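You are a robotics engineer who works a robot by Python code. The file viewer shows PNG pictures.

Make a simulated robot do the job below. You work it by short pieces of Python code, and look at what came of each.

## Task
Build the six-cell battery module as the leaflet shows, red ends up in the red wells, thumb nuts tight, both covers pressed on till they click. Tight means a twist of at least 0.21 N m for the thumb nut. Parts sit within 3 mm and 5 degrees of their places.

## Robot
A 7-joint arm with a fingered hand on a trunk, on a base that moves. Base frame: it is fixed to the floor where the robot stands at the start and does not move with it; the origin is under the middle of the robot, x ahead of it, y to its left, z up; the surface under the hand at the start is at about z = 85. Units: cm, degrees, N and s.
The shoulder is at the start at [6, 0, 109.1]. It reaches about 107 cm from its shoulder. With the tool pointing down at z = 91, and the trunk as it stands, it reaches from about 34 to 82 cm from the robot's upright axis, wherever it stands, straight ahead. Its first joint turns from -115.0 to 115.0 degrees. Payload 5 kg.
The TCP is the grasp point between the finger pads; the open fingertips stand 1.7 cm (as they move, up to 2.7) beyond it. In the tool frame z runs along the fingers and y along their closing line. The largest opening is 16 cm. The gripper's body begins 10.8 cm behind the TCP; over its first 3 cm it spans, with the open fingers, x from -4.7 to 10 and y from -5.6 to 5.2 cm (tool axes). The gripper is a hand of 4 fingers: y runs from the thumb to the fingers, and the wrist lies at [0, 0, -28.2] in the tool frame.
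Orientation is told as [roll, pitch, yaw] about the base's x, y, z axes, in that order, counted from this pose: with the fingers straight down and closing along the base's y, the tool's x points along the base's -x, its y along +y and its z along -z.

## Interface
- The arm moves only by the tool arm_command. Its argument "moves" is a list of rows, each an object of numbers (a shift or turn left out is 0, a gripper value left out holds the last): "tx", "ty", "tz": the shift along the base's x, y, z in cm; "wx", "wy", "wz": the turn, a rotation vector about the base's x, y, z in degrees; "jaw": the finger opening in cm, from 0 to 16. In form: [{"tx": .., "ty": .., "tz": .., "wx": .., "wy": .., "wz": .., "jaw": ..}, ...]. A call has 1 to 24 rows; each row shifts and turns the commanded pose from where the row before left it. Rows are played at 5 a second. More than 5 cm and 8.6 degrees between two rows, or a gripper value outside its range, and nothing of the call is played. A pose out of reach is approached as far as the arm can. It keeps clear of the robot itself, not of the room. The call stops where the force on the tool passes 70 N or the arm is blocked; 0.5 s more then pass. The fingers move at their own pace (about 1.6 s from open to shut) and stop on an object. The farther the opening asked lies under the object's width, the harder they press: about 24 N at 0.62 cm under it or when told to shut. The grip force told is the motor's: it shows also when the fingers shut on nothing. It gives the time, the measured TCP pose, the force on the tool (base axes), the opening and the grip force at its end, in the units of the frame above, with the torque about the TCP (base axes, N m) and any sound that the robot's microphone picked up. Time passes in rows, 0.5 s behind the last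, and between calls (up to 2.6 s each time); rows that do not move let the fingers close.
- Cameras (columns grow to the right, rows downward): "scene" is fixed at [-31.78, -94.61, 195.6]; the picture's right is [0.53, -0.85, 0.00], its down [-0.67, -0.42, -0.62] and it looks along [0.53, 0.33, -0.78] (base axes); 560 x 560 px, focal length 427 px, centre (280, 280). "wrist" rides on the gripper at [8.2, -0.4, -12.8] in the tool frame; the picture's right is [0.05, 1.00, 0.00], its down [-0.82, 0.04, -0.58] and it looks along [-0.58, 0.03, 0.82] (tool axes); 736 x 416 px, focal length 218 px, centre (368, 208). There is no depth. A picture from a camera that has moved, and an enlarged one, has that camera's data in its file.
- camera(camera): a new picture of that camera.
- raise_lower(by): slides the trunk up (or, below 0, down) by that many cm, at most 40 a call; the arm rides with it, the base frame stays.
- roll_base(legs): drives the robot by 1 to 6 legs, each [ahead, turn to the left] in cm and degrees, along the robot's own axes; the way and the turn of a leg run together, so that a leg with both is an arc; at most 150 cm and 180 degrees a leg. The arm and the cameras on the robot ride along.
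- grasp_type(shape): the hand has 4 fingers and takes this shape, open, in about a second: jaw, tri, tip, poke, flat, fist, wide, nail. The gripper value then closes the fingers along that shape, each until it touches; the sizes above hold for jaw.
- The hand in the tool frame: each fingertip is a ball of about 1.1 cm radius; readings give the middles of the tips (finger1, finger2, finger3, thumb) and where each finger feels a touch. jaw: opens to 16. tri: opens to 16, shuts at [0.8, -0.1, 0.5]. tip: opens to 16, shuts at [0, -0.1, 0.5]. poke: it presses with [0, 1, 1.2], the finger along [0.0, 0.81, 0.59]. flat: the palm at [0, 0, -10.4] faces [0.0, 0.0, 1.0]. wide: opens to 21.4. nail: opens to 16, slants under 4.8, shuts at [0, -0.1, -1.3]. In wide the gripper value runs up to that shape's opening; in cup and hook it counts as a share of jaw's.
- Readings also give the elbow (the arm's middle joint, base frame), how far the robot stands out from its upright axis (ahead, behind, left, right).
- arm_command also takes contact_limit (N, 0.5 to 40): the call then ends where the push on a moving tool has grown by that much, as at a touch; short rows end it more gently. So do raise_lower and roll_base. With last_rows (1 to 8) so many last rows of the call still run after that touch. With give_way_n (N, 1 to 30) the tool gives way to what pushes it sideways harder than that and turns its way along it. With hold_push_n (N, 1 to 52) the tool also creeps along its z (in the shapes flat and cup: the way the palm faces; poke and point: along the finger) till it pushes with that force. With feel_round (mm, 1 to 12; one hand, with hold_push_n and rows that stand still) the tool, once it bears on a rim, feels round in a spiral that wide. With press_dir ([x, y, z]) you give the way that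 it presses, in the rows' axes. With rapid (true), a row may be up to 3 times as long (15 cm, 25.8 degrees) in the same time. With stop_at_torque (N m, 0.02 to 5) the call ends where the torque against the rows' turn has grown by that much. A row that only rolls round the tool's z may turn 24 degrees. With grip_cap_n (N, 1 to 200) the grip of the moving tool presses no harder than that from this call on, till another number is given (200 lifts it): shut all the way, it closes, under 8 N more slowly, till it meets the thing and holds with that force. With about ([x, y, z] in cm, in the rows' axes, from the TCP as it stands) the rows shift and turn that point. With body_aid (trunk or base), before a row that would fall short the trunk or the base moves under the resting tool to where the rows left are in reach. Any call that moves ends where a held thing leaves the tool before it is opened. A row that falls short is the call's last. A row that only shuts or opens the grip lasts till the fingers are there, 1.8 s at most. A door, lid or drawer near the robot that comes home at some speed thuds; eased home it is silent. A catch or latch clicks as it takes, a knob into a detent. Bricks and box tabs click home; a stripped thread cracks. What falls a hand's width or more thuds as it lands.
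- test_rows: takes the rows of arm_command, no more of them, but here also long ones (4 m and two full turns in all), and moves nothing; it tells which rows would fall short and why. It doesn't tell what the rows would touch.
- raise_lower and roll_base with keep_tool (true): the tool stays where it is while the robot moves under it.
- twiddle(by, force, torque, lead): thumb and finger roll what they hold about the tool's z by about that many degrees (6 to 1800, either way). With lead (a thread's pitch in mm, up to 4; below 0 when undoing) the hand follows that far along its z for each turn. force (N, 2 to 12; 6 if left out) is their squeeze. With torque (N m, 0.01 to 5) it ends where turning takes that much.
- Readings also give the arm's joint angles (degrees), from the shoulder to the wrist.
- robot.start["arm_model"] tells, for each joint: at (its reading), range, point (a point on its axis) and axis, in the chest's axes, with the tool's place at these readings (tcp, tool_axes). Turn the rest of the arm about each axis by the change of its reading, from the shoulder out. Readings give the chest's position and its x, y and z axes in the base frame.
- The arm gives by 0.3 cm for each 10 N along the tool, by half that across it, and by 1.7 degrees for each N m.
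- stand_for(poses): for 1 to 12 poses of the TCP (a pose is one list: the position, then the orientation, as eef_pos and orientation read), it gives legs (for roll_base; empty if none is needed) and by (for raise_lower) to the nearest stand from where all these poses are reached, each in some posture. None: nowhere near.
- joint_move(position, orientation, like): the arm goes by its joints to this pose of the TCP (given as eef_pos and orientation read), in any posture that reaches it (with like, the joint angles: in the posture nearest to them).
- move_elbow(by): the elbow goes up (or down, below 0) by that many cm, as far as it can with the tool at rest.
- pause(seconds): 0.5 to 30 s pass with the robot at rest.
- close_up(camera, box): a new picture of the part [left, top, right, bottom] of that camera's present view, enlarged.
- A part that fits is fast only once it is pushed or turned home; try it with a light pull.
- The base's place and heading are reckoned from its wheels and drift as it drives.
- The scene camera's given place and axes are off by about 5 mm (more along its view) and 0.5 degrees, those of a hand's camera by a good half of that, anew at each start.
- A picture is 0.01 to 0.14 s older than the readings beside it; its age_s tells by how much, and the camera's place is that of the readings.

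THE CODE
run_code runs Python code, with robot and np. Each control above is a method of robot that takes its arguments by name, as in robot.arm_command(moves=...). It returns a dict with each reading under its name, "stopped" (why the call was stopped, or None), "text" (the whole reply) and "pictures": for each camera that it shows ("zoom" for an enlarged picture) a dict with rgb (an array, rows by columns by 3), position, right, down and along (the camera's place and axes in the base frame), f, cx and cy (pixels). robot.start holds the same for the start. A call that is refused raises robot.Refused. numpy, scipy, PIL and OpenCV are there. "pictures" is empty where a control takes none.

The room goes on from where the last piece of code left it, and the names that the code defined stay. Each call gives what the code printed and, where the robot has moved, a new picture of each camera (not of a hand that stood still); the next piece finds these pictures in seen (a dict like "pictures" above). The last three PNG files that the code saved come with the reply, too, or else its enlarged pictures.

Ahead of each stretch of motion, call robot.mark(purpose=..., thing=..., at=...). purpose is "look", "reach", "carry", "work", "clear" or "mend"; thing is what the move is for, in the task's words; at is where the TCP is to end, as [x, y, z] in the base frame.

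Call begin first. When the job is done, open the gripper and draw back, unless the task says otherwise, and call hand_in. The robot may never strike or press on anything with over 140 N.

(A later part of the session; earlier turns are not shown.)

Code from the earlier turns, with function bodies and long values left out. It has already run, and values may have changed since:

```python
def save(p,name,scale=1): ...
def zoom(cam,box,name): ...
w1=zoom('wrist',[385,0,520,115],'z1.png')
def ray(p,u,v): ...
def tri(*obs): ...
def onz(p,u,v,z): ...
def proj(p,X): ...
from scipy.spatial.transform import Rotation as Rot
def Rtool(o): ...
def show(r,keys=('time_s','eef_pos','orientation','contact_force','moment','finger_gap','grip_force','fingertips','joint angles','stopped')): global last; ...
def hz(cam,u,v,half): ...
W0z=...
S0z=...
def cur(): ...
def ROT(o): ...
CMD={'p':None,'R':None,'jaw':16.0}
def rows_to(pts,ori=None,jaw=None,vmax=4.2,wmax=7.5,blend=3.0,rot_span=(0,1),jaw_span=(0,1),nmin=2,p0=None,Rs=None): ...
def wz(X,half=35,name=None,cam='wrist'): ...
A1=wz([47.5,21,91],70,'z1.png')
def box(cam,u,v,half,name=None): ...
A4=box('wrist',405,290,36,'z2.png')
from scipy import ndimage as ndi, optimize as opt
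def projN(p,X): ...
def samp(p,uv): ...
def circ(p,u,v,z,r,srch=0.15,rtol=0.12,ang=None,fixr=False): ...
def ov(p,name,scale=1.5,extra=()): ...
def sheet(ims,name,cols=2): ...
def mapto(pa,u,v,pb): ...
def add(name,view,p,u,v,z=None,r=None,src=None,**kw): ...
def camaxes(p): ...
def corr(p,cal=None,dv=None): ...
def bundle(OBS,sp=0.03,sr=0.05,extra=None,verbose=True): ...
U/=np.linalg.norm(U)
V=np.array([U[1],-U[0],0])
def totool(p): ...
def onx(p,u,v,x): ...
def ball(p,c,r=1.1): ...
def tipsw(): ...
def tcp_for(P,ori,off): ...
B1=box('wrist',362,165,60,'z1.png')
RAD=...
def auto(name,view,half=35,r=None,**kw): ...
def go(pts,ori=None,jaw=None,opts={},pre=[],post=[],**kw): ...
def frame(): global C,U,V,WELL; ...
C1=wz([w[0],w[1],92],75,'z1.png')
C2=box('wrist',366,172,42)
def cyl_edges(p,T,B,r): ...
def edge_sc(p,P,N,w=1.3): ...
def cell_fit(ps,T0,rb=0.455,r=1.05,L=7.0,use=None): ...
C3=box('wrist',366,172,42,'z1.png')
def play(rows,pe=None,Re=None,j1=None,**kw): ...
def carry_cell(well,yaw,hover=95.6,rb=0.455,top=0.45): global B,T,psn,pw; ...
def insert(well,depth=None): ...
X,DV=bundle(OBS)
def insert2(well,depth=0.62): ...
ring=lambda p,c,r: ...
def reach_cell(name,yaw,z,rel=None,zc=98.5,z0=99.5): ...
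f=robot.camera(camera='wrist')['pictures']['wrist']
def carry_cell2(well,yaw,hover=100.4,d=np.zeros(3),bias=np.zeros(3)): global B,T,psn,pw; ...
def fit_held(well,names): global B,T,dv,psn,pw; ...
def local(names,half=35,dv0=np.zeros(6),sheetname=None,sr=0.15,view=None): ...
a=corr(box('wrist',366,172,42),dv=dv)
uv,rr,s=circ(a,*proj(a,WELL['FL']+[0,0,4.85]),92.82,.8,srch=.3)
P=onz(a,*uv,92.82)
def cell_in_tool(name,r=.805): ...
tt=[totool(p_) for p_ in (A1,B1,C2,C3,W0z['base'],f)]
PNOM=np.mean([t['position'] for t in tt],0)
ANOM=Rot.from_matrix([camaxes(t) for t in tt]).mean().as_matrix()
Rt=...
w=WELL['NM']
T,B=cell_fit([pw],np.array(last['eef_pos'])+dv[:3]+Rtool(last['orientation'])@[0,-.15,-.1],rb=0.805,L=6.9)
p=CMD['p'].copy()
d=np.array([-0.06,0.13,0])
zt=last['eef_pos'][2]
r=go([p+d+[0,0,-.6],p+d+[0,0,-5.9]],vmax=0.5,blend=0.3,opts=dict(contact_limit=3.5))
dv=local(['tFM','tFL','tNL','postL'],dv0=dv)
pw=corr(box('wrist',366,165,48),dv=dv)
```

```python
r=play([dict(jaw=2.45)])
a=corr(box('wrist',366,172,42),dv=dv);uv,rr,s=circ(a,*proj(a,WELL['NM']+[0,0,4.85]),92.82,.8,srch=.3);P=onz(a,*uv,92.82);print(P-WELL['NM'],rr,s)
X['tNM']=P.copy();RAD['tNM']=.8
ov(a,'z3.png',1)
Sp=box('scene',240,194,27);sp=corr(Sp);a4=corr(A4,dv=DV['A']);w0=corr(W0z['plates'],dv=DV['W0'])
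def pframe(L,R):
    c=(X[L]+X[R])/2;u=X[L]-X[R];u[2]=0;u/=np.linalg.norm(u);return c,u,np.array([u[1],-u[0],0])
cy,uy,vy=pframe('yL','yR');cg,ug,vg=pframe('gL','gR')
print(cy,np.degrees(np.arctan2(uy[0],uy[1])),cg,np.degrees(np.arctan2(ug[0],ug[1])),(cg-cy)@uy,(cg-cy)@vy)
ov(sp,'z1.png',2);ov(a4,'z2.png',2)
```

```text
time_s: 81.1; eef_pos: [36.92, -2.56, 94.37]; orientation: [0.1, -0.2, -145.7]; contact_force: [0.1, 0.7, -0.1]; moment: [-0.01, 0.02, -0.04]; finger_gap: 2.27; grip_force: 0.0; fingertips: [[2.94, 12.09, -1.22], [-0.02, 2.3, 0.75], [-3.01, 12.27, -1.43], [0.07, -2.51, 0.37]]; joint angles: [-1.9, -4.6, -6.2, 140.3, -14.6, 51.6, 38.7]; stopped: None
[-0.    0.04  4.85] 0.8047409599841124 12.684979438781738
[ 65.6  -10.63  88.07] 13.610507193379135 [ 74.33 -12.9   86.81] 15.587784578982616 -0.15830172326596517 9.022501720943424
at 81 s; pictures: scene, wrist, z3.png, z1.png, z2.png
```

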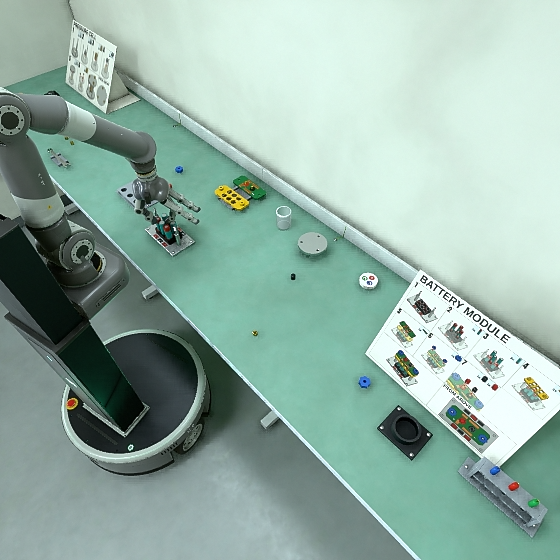

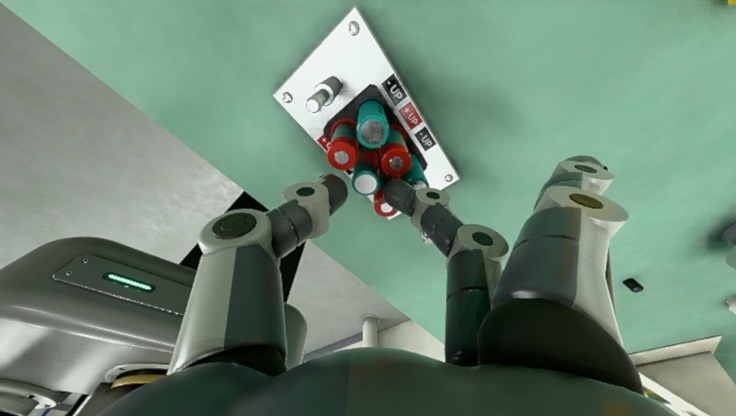

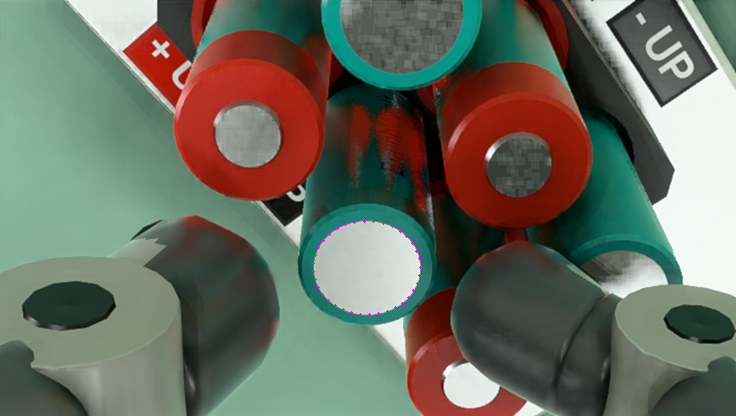

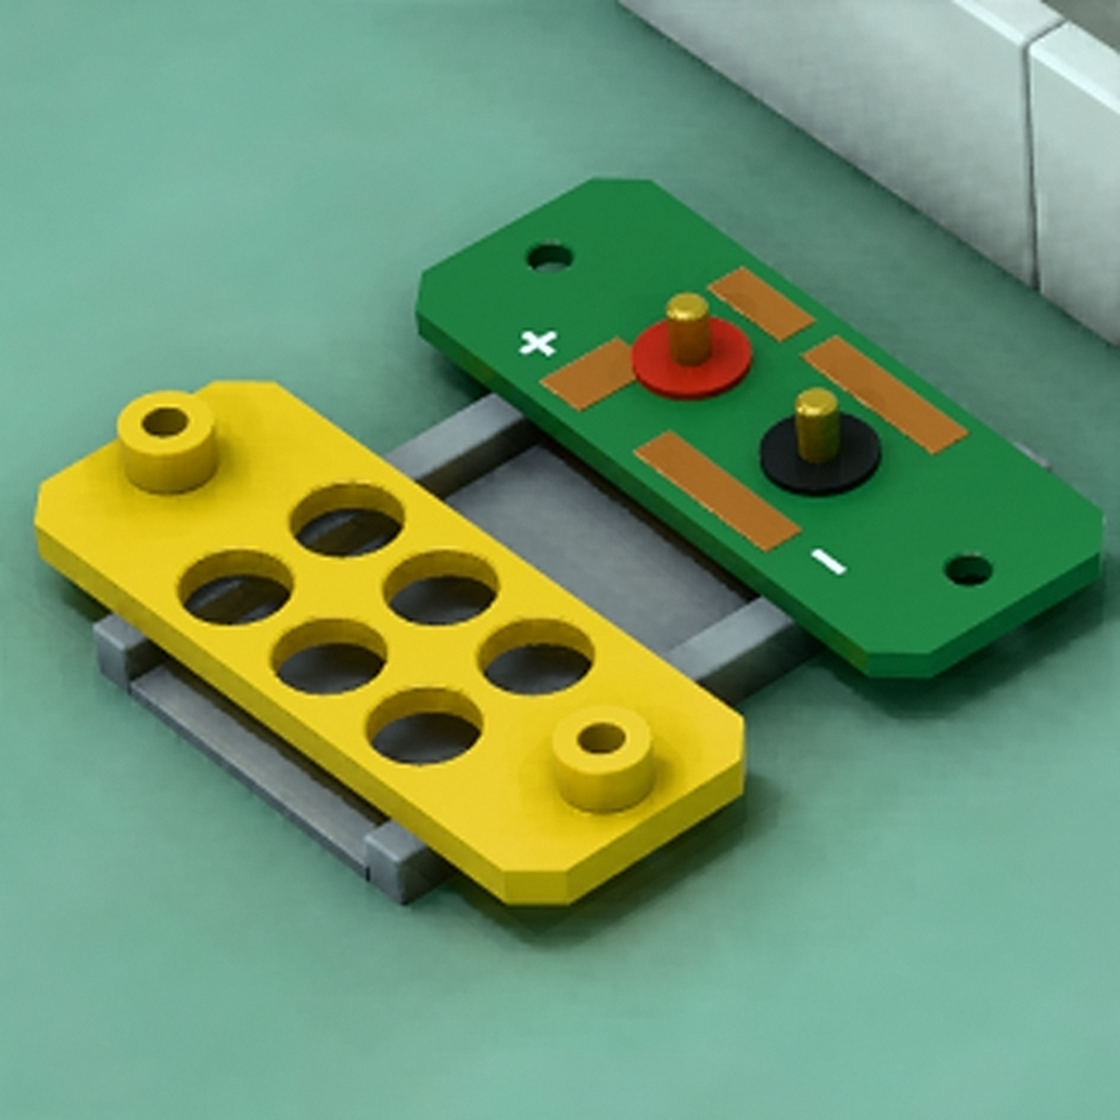

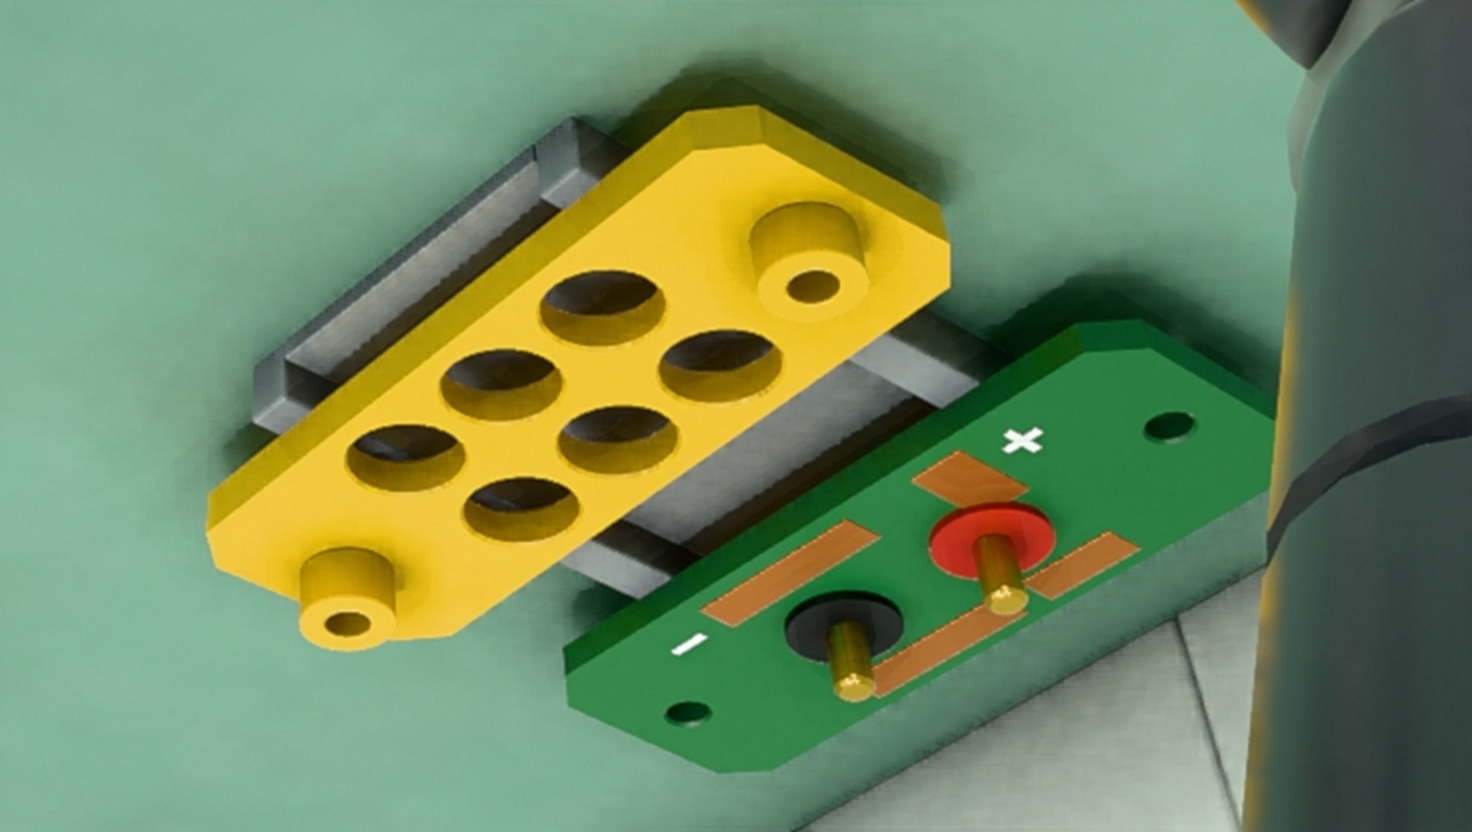

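```python
def rel(P,c,u,v): return np.array([(P-c)@u,(P-c)@v,P[2]])
pts={'y top nearL':((39,487),(693,151)),'y top nearL2':((35,525),(693,151)),'y bot nearL':((38,559),(681,114)),'y top farL':((217,381),(951,243)),'y top farL2':((272,382),(950,288)),
'y top nearR':((503,871),(207,535)),'y bot nearR':((504,904),(209,495)),'y top nearR2':((567,872),(216,568)),'y top farR':((744,712),(452,636)),
'rail nearR top out':((403,862),(252,421)),'rail nearL top in':((127,645),(541,197)),'rail nearL bot in':((131,690),(536,145)),'tray nearR':((365,868),(287,359))}
for k,(a_,b_) in pts.items():
    P,e=tri((sp,a_[0]/2,a_[1]/2),(a4,b_[0]/2,b_[1]/2));print(k,rel(P,cy,uy,vy),e)
pts={'g top nearL':((417,310),(1083,352)),'g bot nearL':((419,335),(1072,323)),'g top nearL2':((422,272),(1147,348)),'g top nearR':((866,654),(566,675)),'g bot nearR':((866,678),(564,646)),'g top farR':((1101,511),(773,770)),
'term red':((686,305),(1006,599)),'term blk':((816,402),(854,686)),'disc red':((691,355),(992,541)),'disc blk':((820,450),(844,628))}
for k,(a_,b_) in pts.items():
    P,e=tri((sp,a_[0]/2,a_[1]/2),(a4,b_[0]/2,b_[1]/2));print(k,rel(P,cg,ug,vg),e)
q=circ(a4,301,154,87.05,1.1);print('yellow hole',rel(onz(a4,*q[0],87.05),cy,uy,vy),q[1:])
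s=corr(box('scene',168,228,22))
for zz in (91.0,91.5,92.0): s['ov'].append(ring(s,[*X['postR'][:2],zz],.7));s['ov'].append(ring(s,[*X['postL'][:2],zz],.7))
ov(s,'z1.png',2)
```

```text
y top nearL [ 6.86 -2.78 87.42] [0.32, 0.32]
y top nearL2 [ 6.69 -2.89 87.05] [0.0, 0.0]
y bot nearL [ 6.64 -2.97 86.31] [0.0, 0.0]
y top farL [ 7.51  2.18 87.03] [0.02, 0.02]
y top farL2 [ 6.72  2.9  87.09] [0.01, 0.01]
y top nearR [-6.73 -2.88 87.08] [0.01, 0.01]
y bot nearR [-6.68 -2.91 86.28] [0.03, 0.03]
y top nearR2 [-7.54 -2.08 87.05] [0.0, 0.0]
y top farR [-6.66  2.95 87.11] [0.04, 0.04]
rail nearR top out [-4.48 -3.48 86.18] [0.03, 0.03]
rail nearL top in [ 3.6  -3.35 86.25] [0.05, 0.05]
rail nearL bot in [ 3.63 -3.38 85.18] [0.04, 0.04]
tray nearR [-3.41 -3.53 85.45] [0.03, 0.03]
g top nearL [ 6.69 -2.87 86.84] [0.02, 0.02]
g bot nearL [ 6.67 -2.91 86.27] [0.03, 0.03]
g top nearL2 [ 7.49 -2.12 86.87] [0.02, 0.02]
g top nearR [-6.69 -2.9  86.83] [0.02, 0.02]
g bot nearR [-6.66 -2.91 86.24] [0.02, 0.02]
g top farR [-6.67  2.87 86.87] [0.0, 0.0]
term red [ 1.93 -0.   88.17] [0.03, 0.03]
term blk [-1.9  -0.   88.16] [0.03, 0.03]
disc red [ 1.92  0.01 87.  ] [0.02, 0.02]
disc blk [-1.89  0.01 87.  ] [0.03, 0.03]
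yellow hole [ 2.73 -1.38 87.05] (np.float64(1.0602179703277415), np.float64(10.68458080291748))
at 81 s; pictures: z1.png
```

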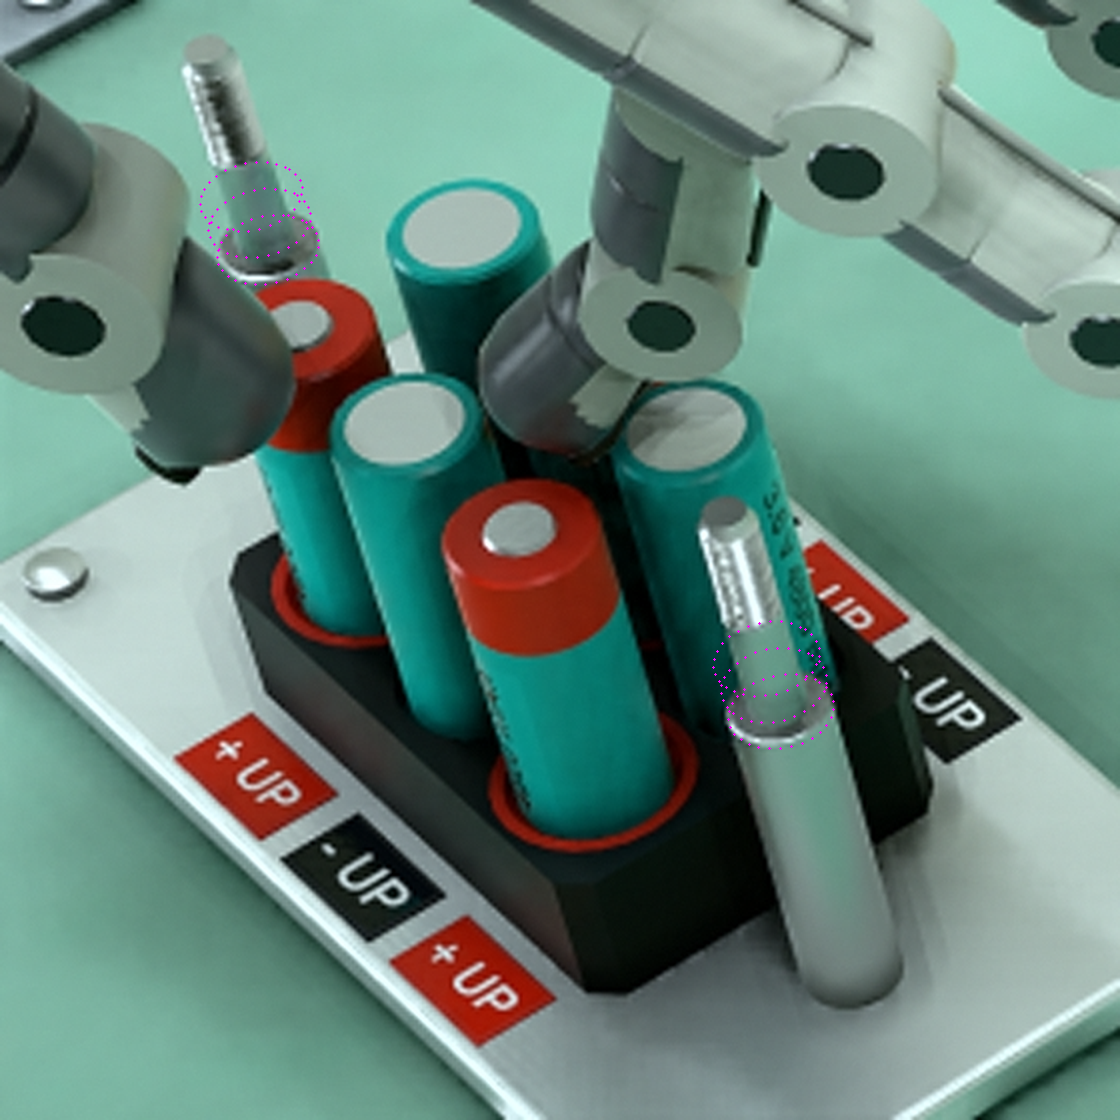

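```python
p=CMD['p'].copy();yawY=-13.6
robot.mark(purpose='reach',thing='yellow spacer plate',at=[float(cy[0]),float(cy[1]),87.15])
rows,pe,Re,j1=rows_to([[p[0],p[1],102],[cy[0]-3,cy[1]+.8,101],[cy[0],cy[1],94.5]],ori=yawY,jaw=16,blend=[4.5,6],vmax=3.6,wmax=8.3,rot_span=(.1,.97),jaw_span=(.15,.6))
t=robot.test_rows(moves=rows[:24])['text'];print(len(rows),t.split('\n')[0]);assert 'every row' in t
r=play(rows);print(np.array(r['eef_pos'])-pe)
r=robot.grasp_type(shape='jaw');show(r);CMD['jaw']=16
dv=local(['yL','yR','gL','gR'],sheetname='z2.png')
a=corr(box('wrist',368,165,75),dv=dv);ov(a,'z1.png',1.5)
```

```text
21 every row is in reach
time_s: 85.7; eef_pos: [65.6, -10.66, 94.37]; orientation: [0.0, 0.3, -13.5]; contact_force: [0.0, 0.9, 0.0]; moment: [0.02, 0.03, 0.03]; finger_gap: 15.93; grip_force: 0.0; fingertips: [[3.06, 12.52, -1.42], [-0.02, 9.15, 0.64], [-3.0, 12.43, -1.5], [-0.02, -9.2, 0.43]]; joint angles: [10.9, 33.7, 1.0, 86.9, -19.9, 70.3, -105.8]; stopped: None
[-0.   -0.03 -0.13]
time_s: 86.6; eef_pos: [65.56, -10.65, 94.39]; orientation: [0.0, 0.2, -13.5]; contact_force: [-0.2, -0.3, -0.9]; moment: [-0.02, 0.03, -0.02]; finger_gap: 15.97; grip_force: 0.0; fingertips: [[3.0, 9.1, 0.63], [-0.02, 9.15, 0.64], [-3.05, 9.15, 0.59], [-0.02, -9.2, 0.43]]; joint angles: [10.9, 33.6, 0.9, 87.0, -19.9, 70.2, -105.7]; stopped: None
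hand shift [ 0.03  0.03  0.02 -0.   -0.04 -0.05] {'yL': 0.1, 'yR': 0.5, 'gL': 0.5, 'gR': 0.4}
at 87 s; pictures: scene, wrist, z2.png, z1.png
```

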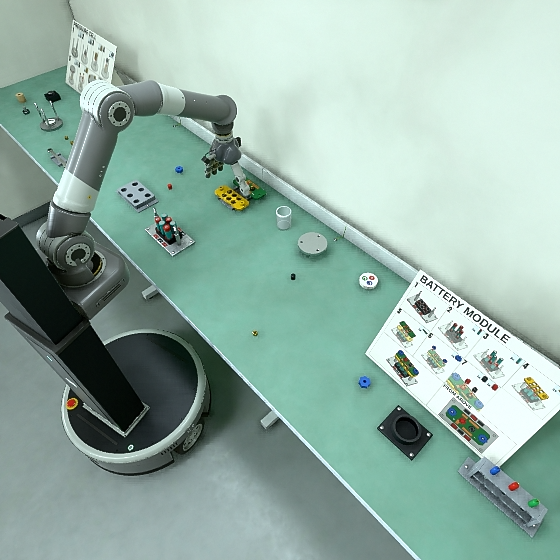

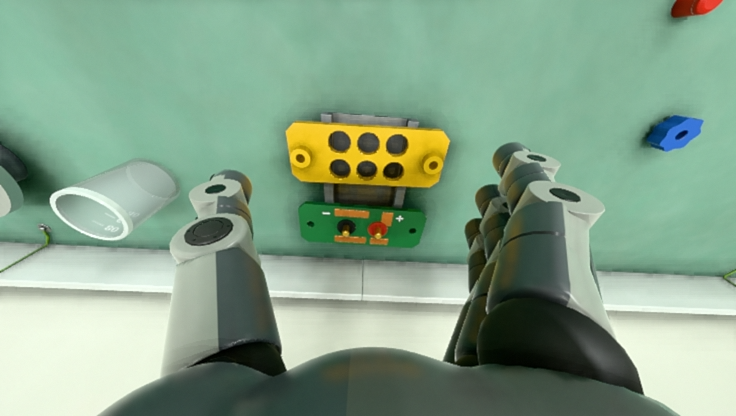

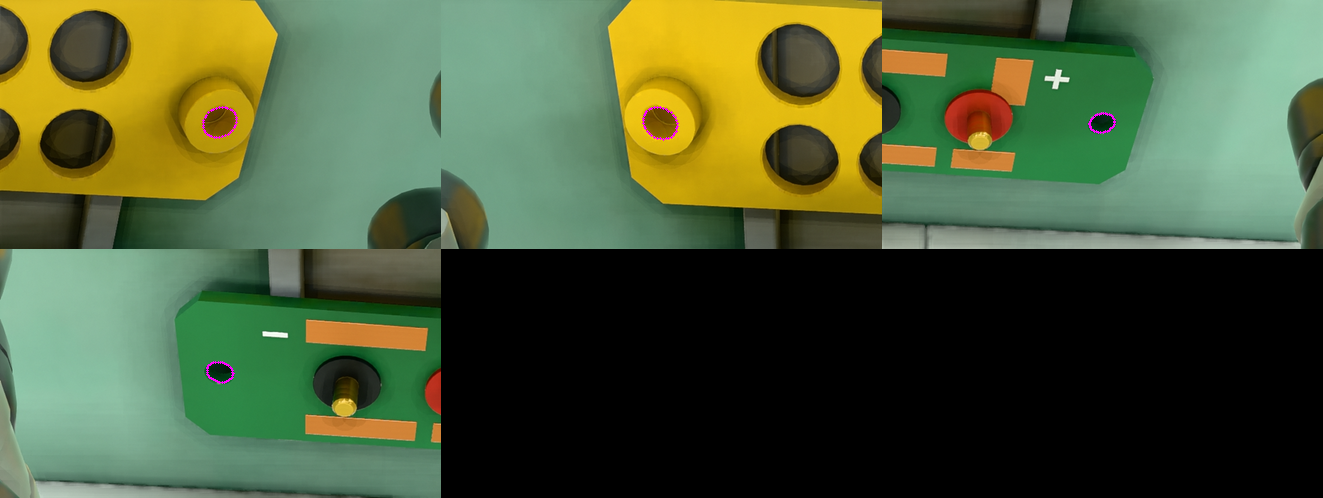

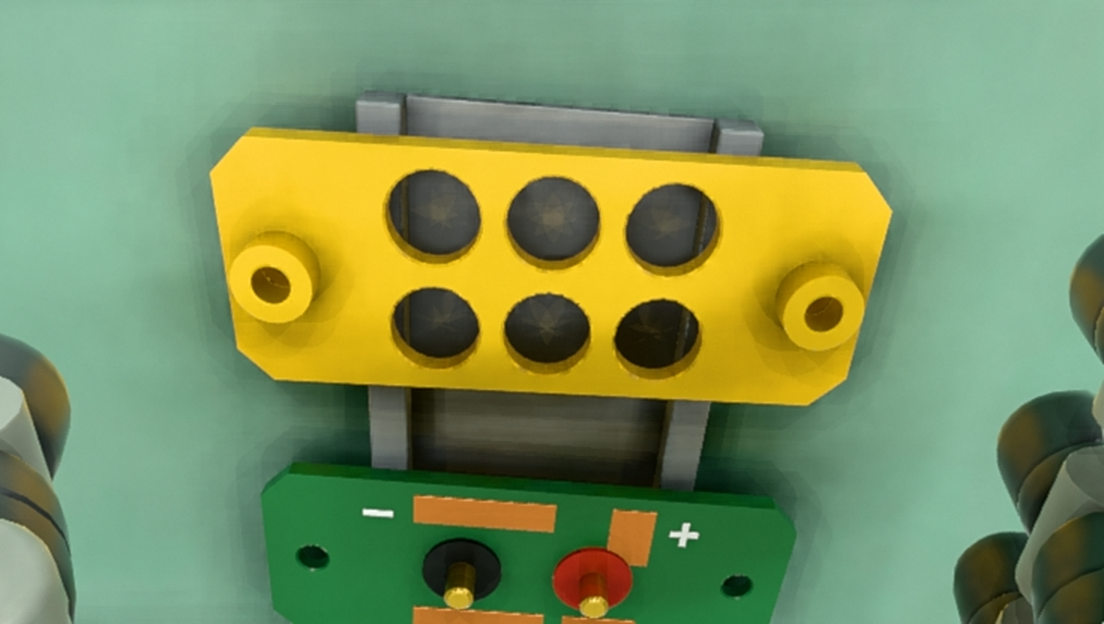

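```python
r=go([[cy[0],cy[1]-0.02,87.3]],vmax=0.6,opts=dict(contact_limit=5))
if not r['stopped']:
    r=play([dict(jaw=13.5)],grip_cap_n=15)
a=corr(box('wrist',368,195,95));ov(a,'z1.png',1.5)
b=wz(cy,30,'z2.png',cam='scene')
```

```text
time_s: 90.2; eef_pos: [65.47, -10.77, 87.26]; orientation: [0.1, 0.3, -13.5]; contact_force: [-0.2, 0.0, -1.1]; moment: [0.0, 0.02, 0.01]; finger_gap: 15.97; grip_force: 0.0; fingertips: [[3.0, 9.09, 0.57], [-0.02, 9.15, 0.64], [-3.07, 9.0, 0.62], [-0.04, -9.19, 0.46]]; joint angles: [11.4, 38.9, 1.4, 89.6, -17.3, 60.6, -102.3]; stopped: None
   err [-0.13 -0.12 -0.04] [0.17 0.27 0.1 ]
time_s: 91.3; eef_pos: [65.46, -10.81, 87.28]; orientation: [0.0, 0.3, -13.5]; contact_force: [0.5, 0.0, -0.2]; moment: [-0.03, 0.01, -0.02]; finger_gap: 14.77; grip_force: 14.6; fingertips: [[2.99, 7.95, 0.8], [0.02, 8.56, 0.53], [-2.98, 8.15, 0.74], [0.05, -8.32, 0.61]]; joint angles: [11.3, 38.9, 1.4, 89.6, -17.4, 60.6, -102.3]; stopped: None
  >> touch: [[2.45, 7.31, 0.58], [0.01, 7.66, 0.43], [-2.43, 7.46, 0.46], [-0.04, -7.29, 0.35]]
at 91 s; pictures: scene, wrist, z1.png, z2.png
```

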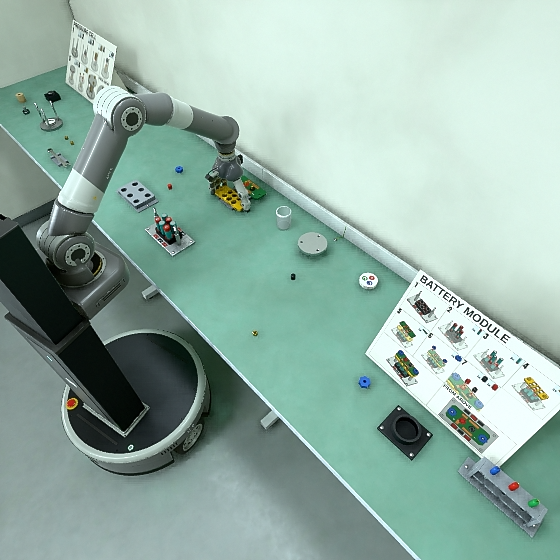

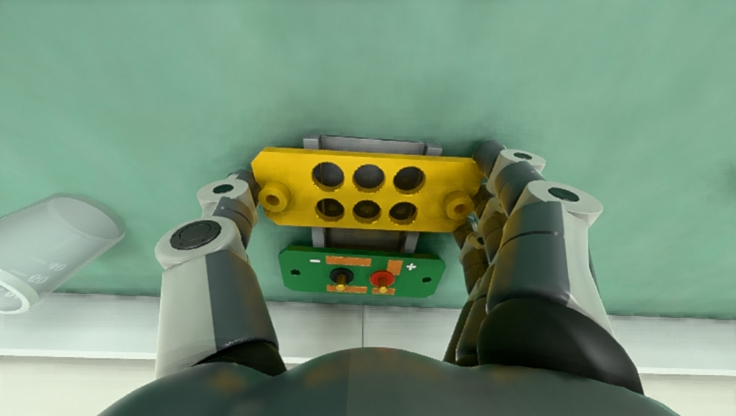

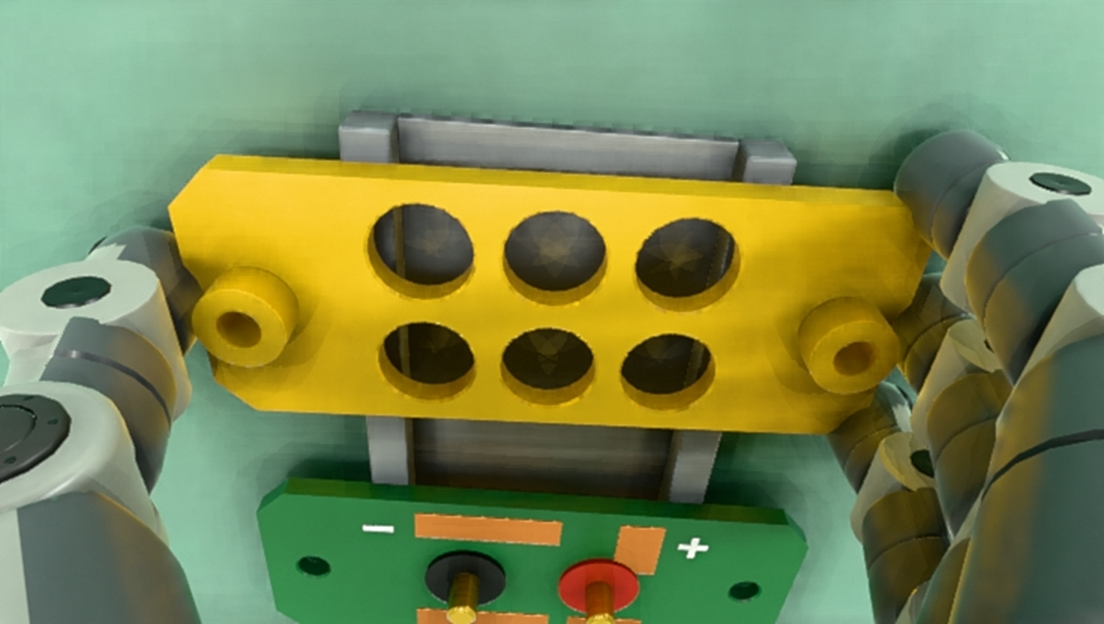

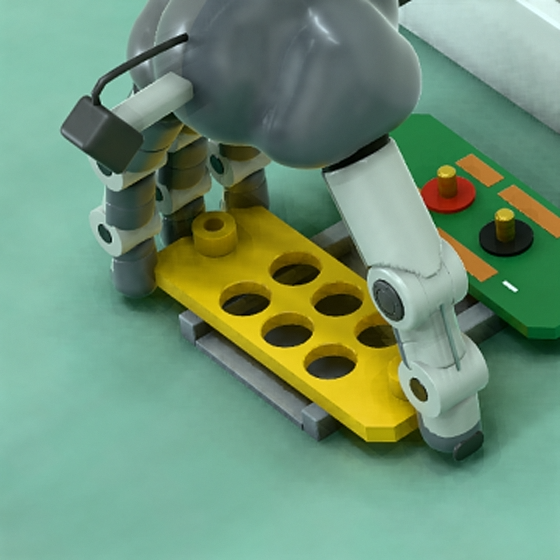

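```python
MC=(X['postL']+X['postR'])/2;yawM=-np.degrees(np.arctan2(U[0],U[1]));print(MC,yawM)
tg=tcp_for([MC[0],MC[1],96.7],yawM,[0,0.15,0]);p=CMD['p'].copy()
robot.mark(purpose='carry',thing='yellow spacer plate',at=[float(tg[0]),float(tg[1]),92.1])
rows,pe,Re,j1=rows_to([[p[0],p[1],100],[tg[0],tg[1],100],tg],ori=yawM,blend=[10,3.2],vmax=3.2)
t=robot.test_rows(moves=rows[:24])['text'];print(len(rows),t.split('\n')[0]);assert 'every row' in t
r=play(rows);print(np.array(r['eef_pos'])-pe)
a=corr(box('wrist',368,165,100));ov(a,'z1.png',1.5)
b=wz(MC,30,'z2.png',cam='scene')
```

```text
[38.31 -2.95 94.63] -14.5601628858747
15 every row is in reach
time_s: 94.7; eef_pos: [38.22, -3.1, 96.61]; orientation: [0.0, 0.1, -14.4]; contact_force: [0.0, 0.5, -0.6]; moment: [-0.04, 0.0, 0.04]; finger_gap: 14.69; grip_force: 15.3; fingertips: [[2.99, 7.95, 0.8], [0.02, 8.42, 0.58], [-3.01, 8.03, 0.81], [0.01, -8.43, 0.59]]; joint angles: [9.3, -5.0, 3.7, 136.8, -14.6, 56.4, -96.5]; stopped: None
  >> touch: [[2.4, 7.33, 0.55], [0.04, 7.56, 0.42], [-2.31, 7.4, 0.65], [0.0, -7.4, 0.31]]
[-0.05 -0.   -0.09]
at 95 s; pictures: scene, wrist, z1.png, z2.png
```

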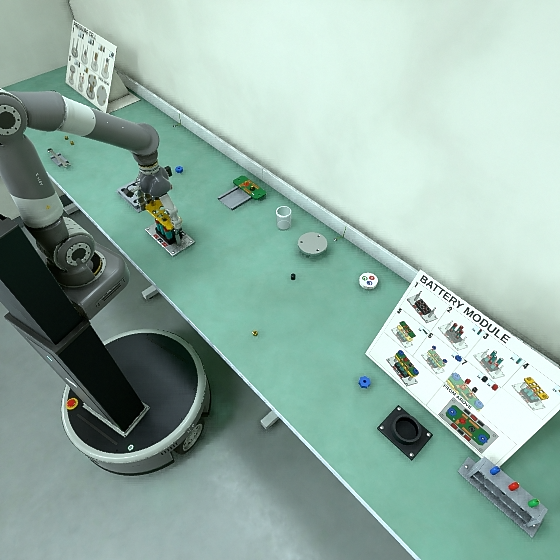

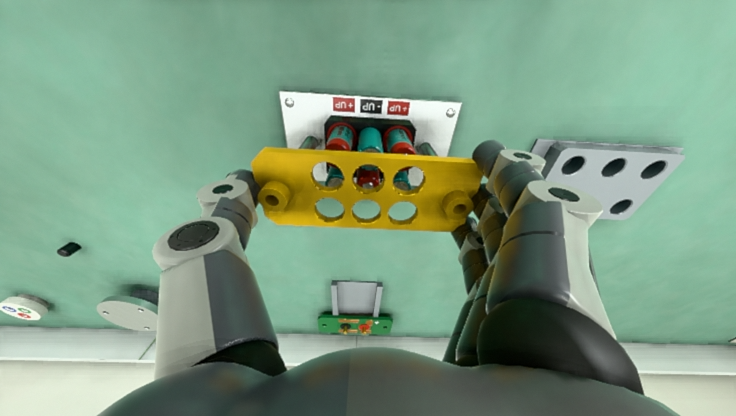

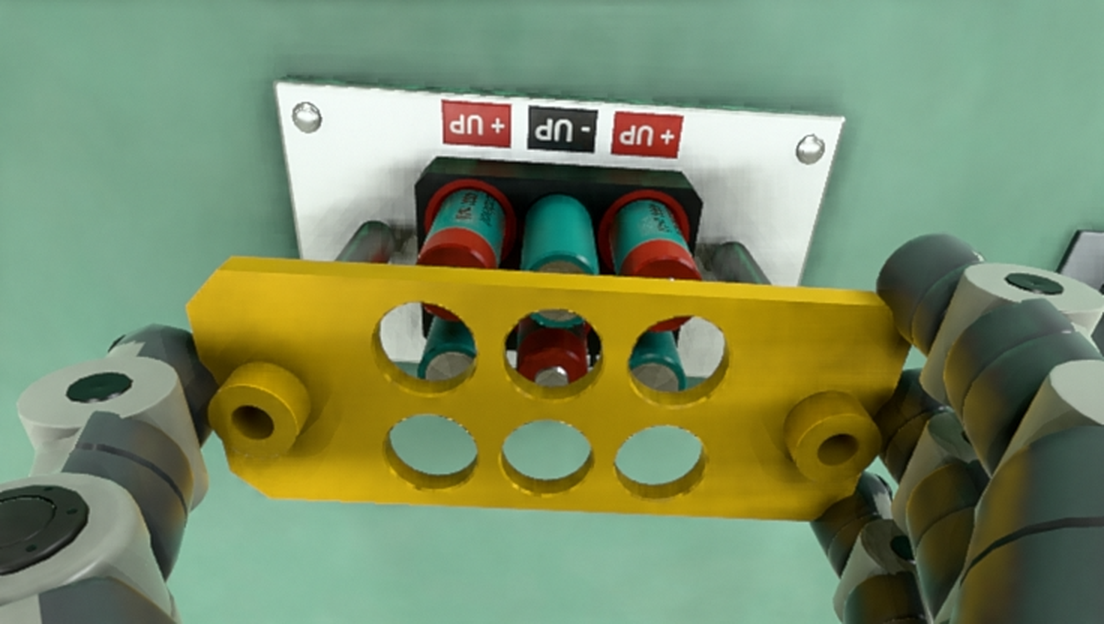

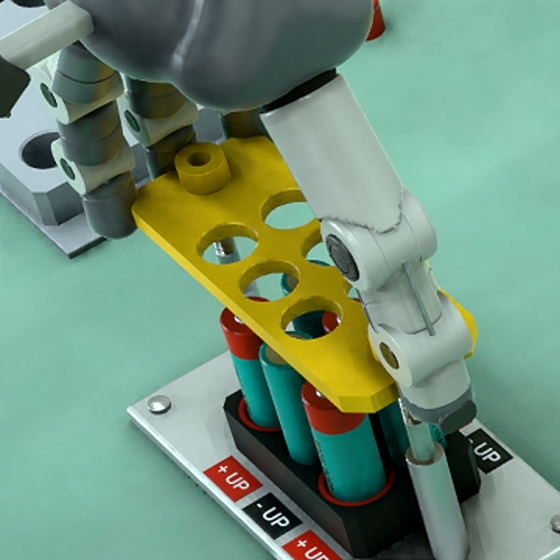

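```python
def circ_m(c,r,n=24,a0=0,a1=360):
    t=np.radians(np.linspace(a0,a1,n,endpoint=(a1-a0)<360));N=np.stack([np.cos(t),np.sin(t),0*t],-1);return np.array(c,float)+r*N,np.stack([-N[:,1],N[:,0],0*t],-1)
def line_m(a,b,n=8):
    a=np.array(a,float);b=np.array(b,float);t=np.linspace(.12,.88,n)[:,None];return a+(b-a)*t,np.tile((b-a)/np.linalg.norm(b-a),(n,1))
def cat(L): return np.vstack([l[0] for l in L]),np.vstack([l[1] for l in L])
def find_edges(p,P,Tn,k):
    uv=projN(p,P);t=projN(p,P+Tn*.01)-uv;t/=np.linalg.norm(t,axis=1,keepdims=True);n=np.stack([t[:,1],-t[:,0]],-1)
    s=np.arange(-k-1,k+1.01,.25);I=sum(samp(p,uv[:,None]+n[:,None]*s[None,:,None]+t[:,None]*o) for o in(-1.5,0,1.5))/3
    g=np.linalg.norm(I[:,8:]-I[:,:-8],axis=2);ss=s[4:-4];gw=g*np.exp(-(ss/(1.5*k))**2);j=gw.argmax(1);gm=g[np.arange(len(j)),j]
    off=np.array([np.sum(ss[max(0,jj-4):jj+5]*gg[max(0,jj-4):jj+5]**3)/np.sum(gg[max(0,jj-4):jj+5]**3+1e-9) for jj,gg in zip(j,g)])
    H,W=p['rgb'].shape[:2];ok=(gm>9)&(abs(ss[j])<k-.3)&(uv[:,0]>3)&(uv[:,0]<W-3)&(uv[:,1]>3)&(uv[:,1]<H-3)
    return uv+n*off[:,None],n,ok
def fit_edges(x0,build,prior=None,ks=(10,6,3,2)):
    """build(x) -> list of (picture, points, tangents)"""
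    x=np.array(x0,float)
    for k in ks:
        E=[find_edges(p,P,Tn,k) for p,P,Tn in build(x)]
        def res(x): return np.concatenate([np.sum((projN(p,P)-e)*n,1)[ok] for (p,P,Tn),(e,n,ok) in zip(build(x),E)]+([prior(x)] if prior else []))
        o=opt.least_squares(res,x,loss='cauchy',f_scale=max(.6,k/4));x=o.x
    r=res(x);print('edges',len(r),'median |r|',round(float(np.median(abs(r))),2),'inliers',round(float(np.mean(abs(r)<1.5)),2));return x
def world(m,c,Rm): return m[0]@Rm.T+c,m[1]@Rm.T
RM=np.array([U,-V,[0,0,1]]).T   # module frame: x along the posts, y toward the robot
def labels(v0,w,h,z,du=0):
    L=[]
    for u in(-2.7,0,2.7):
        u+=du;c=[(u-w/2,v0-h/2,z),(u+w/2,v0-h/2,z),(u+w/2,v0+h/2,z),(u-w/2,v0+h/2,z)]
        L+=[line_m(c[i],c[(i+1)%4],6) for i in range(4)]
    return cat(L)
M0=np.array([MC[0],MC[1],0]);print(np.linalg.det(RM))
wb=corr(W0z['base'],dv=DV['W0']);sb=corr(S0z['base']);wc=corr(C1,dv=DV['C'])
print([ (onz(wb,*mapto(w1,*q,wb),85.87)-M0)@RM for q in ((335,83),(376,99),(363,133),(320,117))])
LB=fit_edges([4.05,2.2,1.45,85.87,0],lambda x:[(p,*world(labels(*x),M0,RM)) for p in (wb,sb,wc)]);print(LB)
sheet([ov(p,None,1,[projN(p,world(labels(*LB),M0,RM)[0])]) for p in (wb,sb,wc)],'z1.png')
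```

```text
0.9999999999999998
[array([-3.67,  4.51, 85.87]), array([-1.66,  4.58, 85.87]), array([-1.6 ,  3.35, 85.87]), array([-3.73,  3.26, 85.87])]
edges 192 median |r| 0.22 inliers 1.0
[ 3.91  2.19  1.28 85.88  0.01]
at 95 s; pictures: z1.png
```

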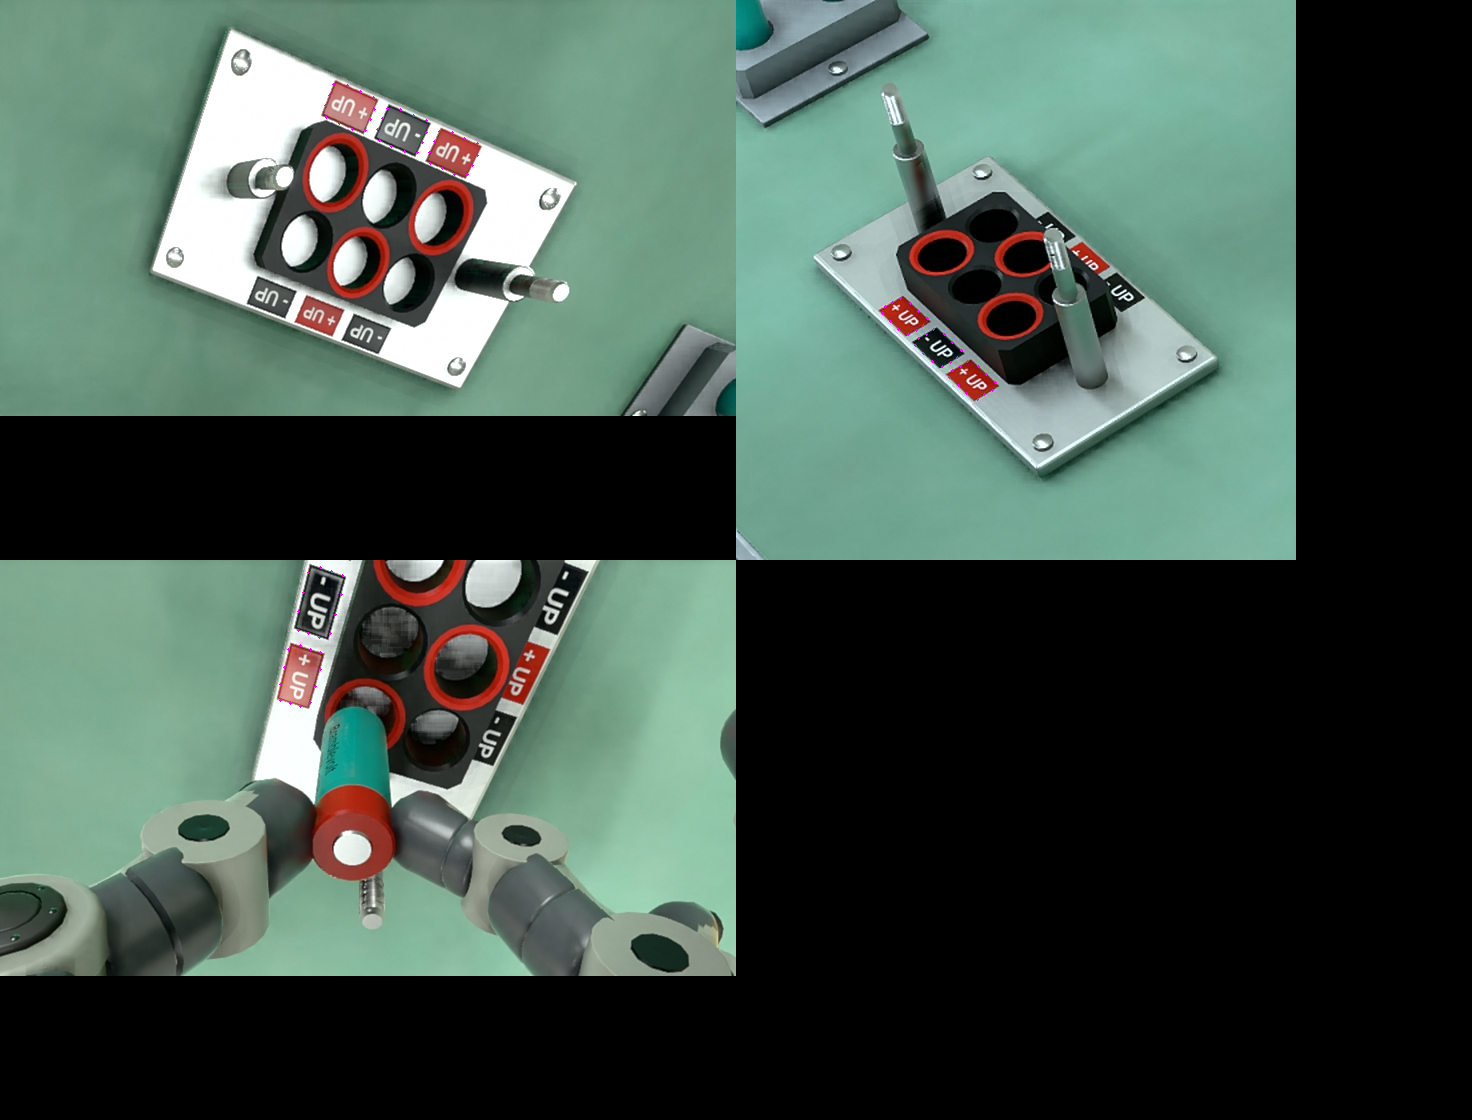

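```python
def outline(z,sides):
    c=[(7.5,2.1),(6.7,2.9),(-6.7,2.9),(-7.5,2.1),(-7.5,-2.1),(-6.7,-2.9),(6.7,-2.9),(7.5,-2.1)]
    return [line_m((*c[i],z),(*c[(i+1)%8],z),14 if i in(1,5) else 3) for i in sides]
# yellow model: origin at the middle of its underside
YW=cat([circ_m((u,0,1.8),.42) for u in(-6.21,6.21)]+[circ_m((u,v,.8),1.08,12,0,180) for u in(-2.7,0,2.7) for v in(-1.35,1.35)]+outline(.8,[5,2,4])+outline(0,[1]))
YS=cat([circ_m((6.21,0,1.8),.42)]+[circ_m((u,1.35,.8),1.08,20) for u in(-2.7,0,2.7)]+[circ_m((2.7,-1.35,.8),1.08,10,0,180)]+outline(0,[1,2])+outline(.8,[0,7]))
MW=cat([labels(*LB)]+[circ_m((u,1.35,87.97),1.43,10,40,140) for u in(-2.7,2.7)])
def pose(x): return M0+RM@x[:3],RM@Rot.from_rotvec(x[3:6],degrees=True).as_matrix()
def plate_fit(mw,ms,z,x0=None,name='z1.png'):
    w_lab=box('wrist',370,118,38);w_L=box('wrist',425,192,46);w_R=box('wrist',310,188,46);s=corr(wz([MC[0],MC[1],z],26,cam='scene'))
    def build(x):
        c,Rm=pose(x);L=[(corr(w_lab,dv=x[6:]),*world(MW,M0,RM))]+[(corr(p,dv=x[6:]),*world(mw,c,Rm)) for p in(w_L,w_R)]
        return L+([(s,*world(ms,c,Rm))] if ms is not None else [])
    for p in(w_lab,w_L,w_R,s): samp(p,np.zeros((1,2)))
    x=fit_edges(np.r_[0,0,z,0,0,0,np.zeros(6)] if x0 is None else x0,build,lambda x:np.r_[x[6:9]/.1,x[9:]/.04],ks=(14,10,6,3,2))
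    print('plate in module frame: shift',x[:3],'turn',x[3:6],' hand shift',x[6:])
    sheet([ov(p,None,1,[projN(p,P)[i:i+30] for i in range(0,len(P),30)]) for p,P,_ in build(x)],name);return x
xy=plate_fit(YW,YS,95.65)
xy2=plate_fit(YW,None,95.65,x0=xy,name='z2.png')
```

```text
edges 401 median |r| 0.33 inliers 1.0
plate in module frame: shift [-0.15 -0.04 95.58] turn [-0.33 -0.02  0.09]  hand shift [-0.12  0.03 -0.01  0.01  0.02 -0.  ]
edges 287 median |r| 0.33 inliers 0.99
plate in module frame: shift [-0.14 -0.04 95.55] turn [-0.37  0.06  0.06]  hand shift [-0.12  0.03 -0.05 -0.   -0.01 -0.  ]
at 95 s; pictures: z1.png, z2.png
```

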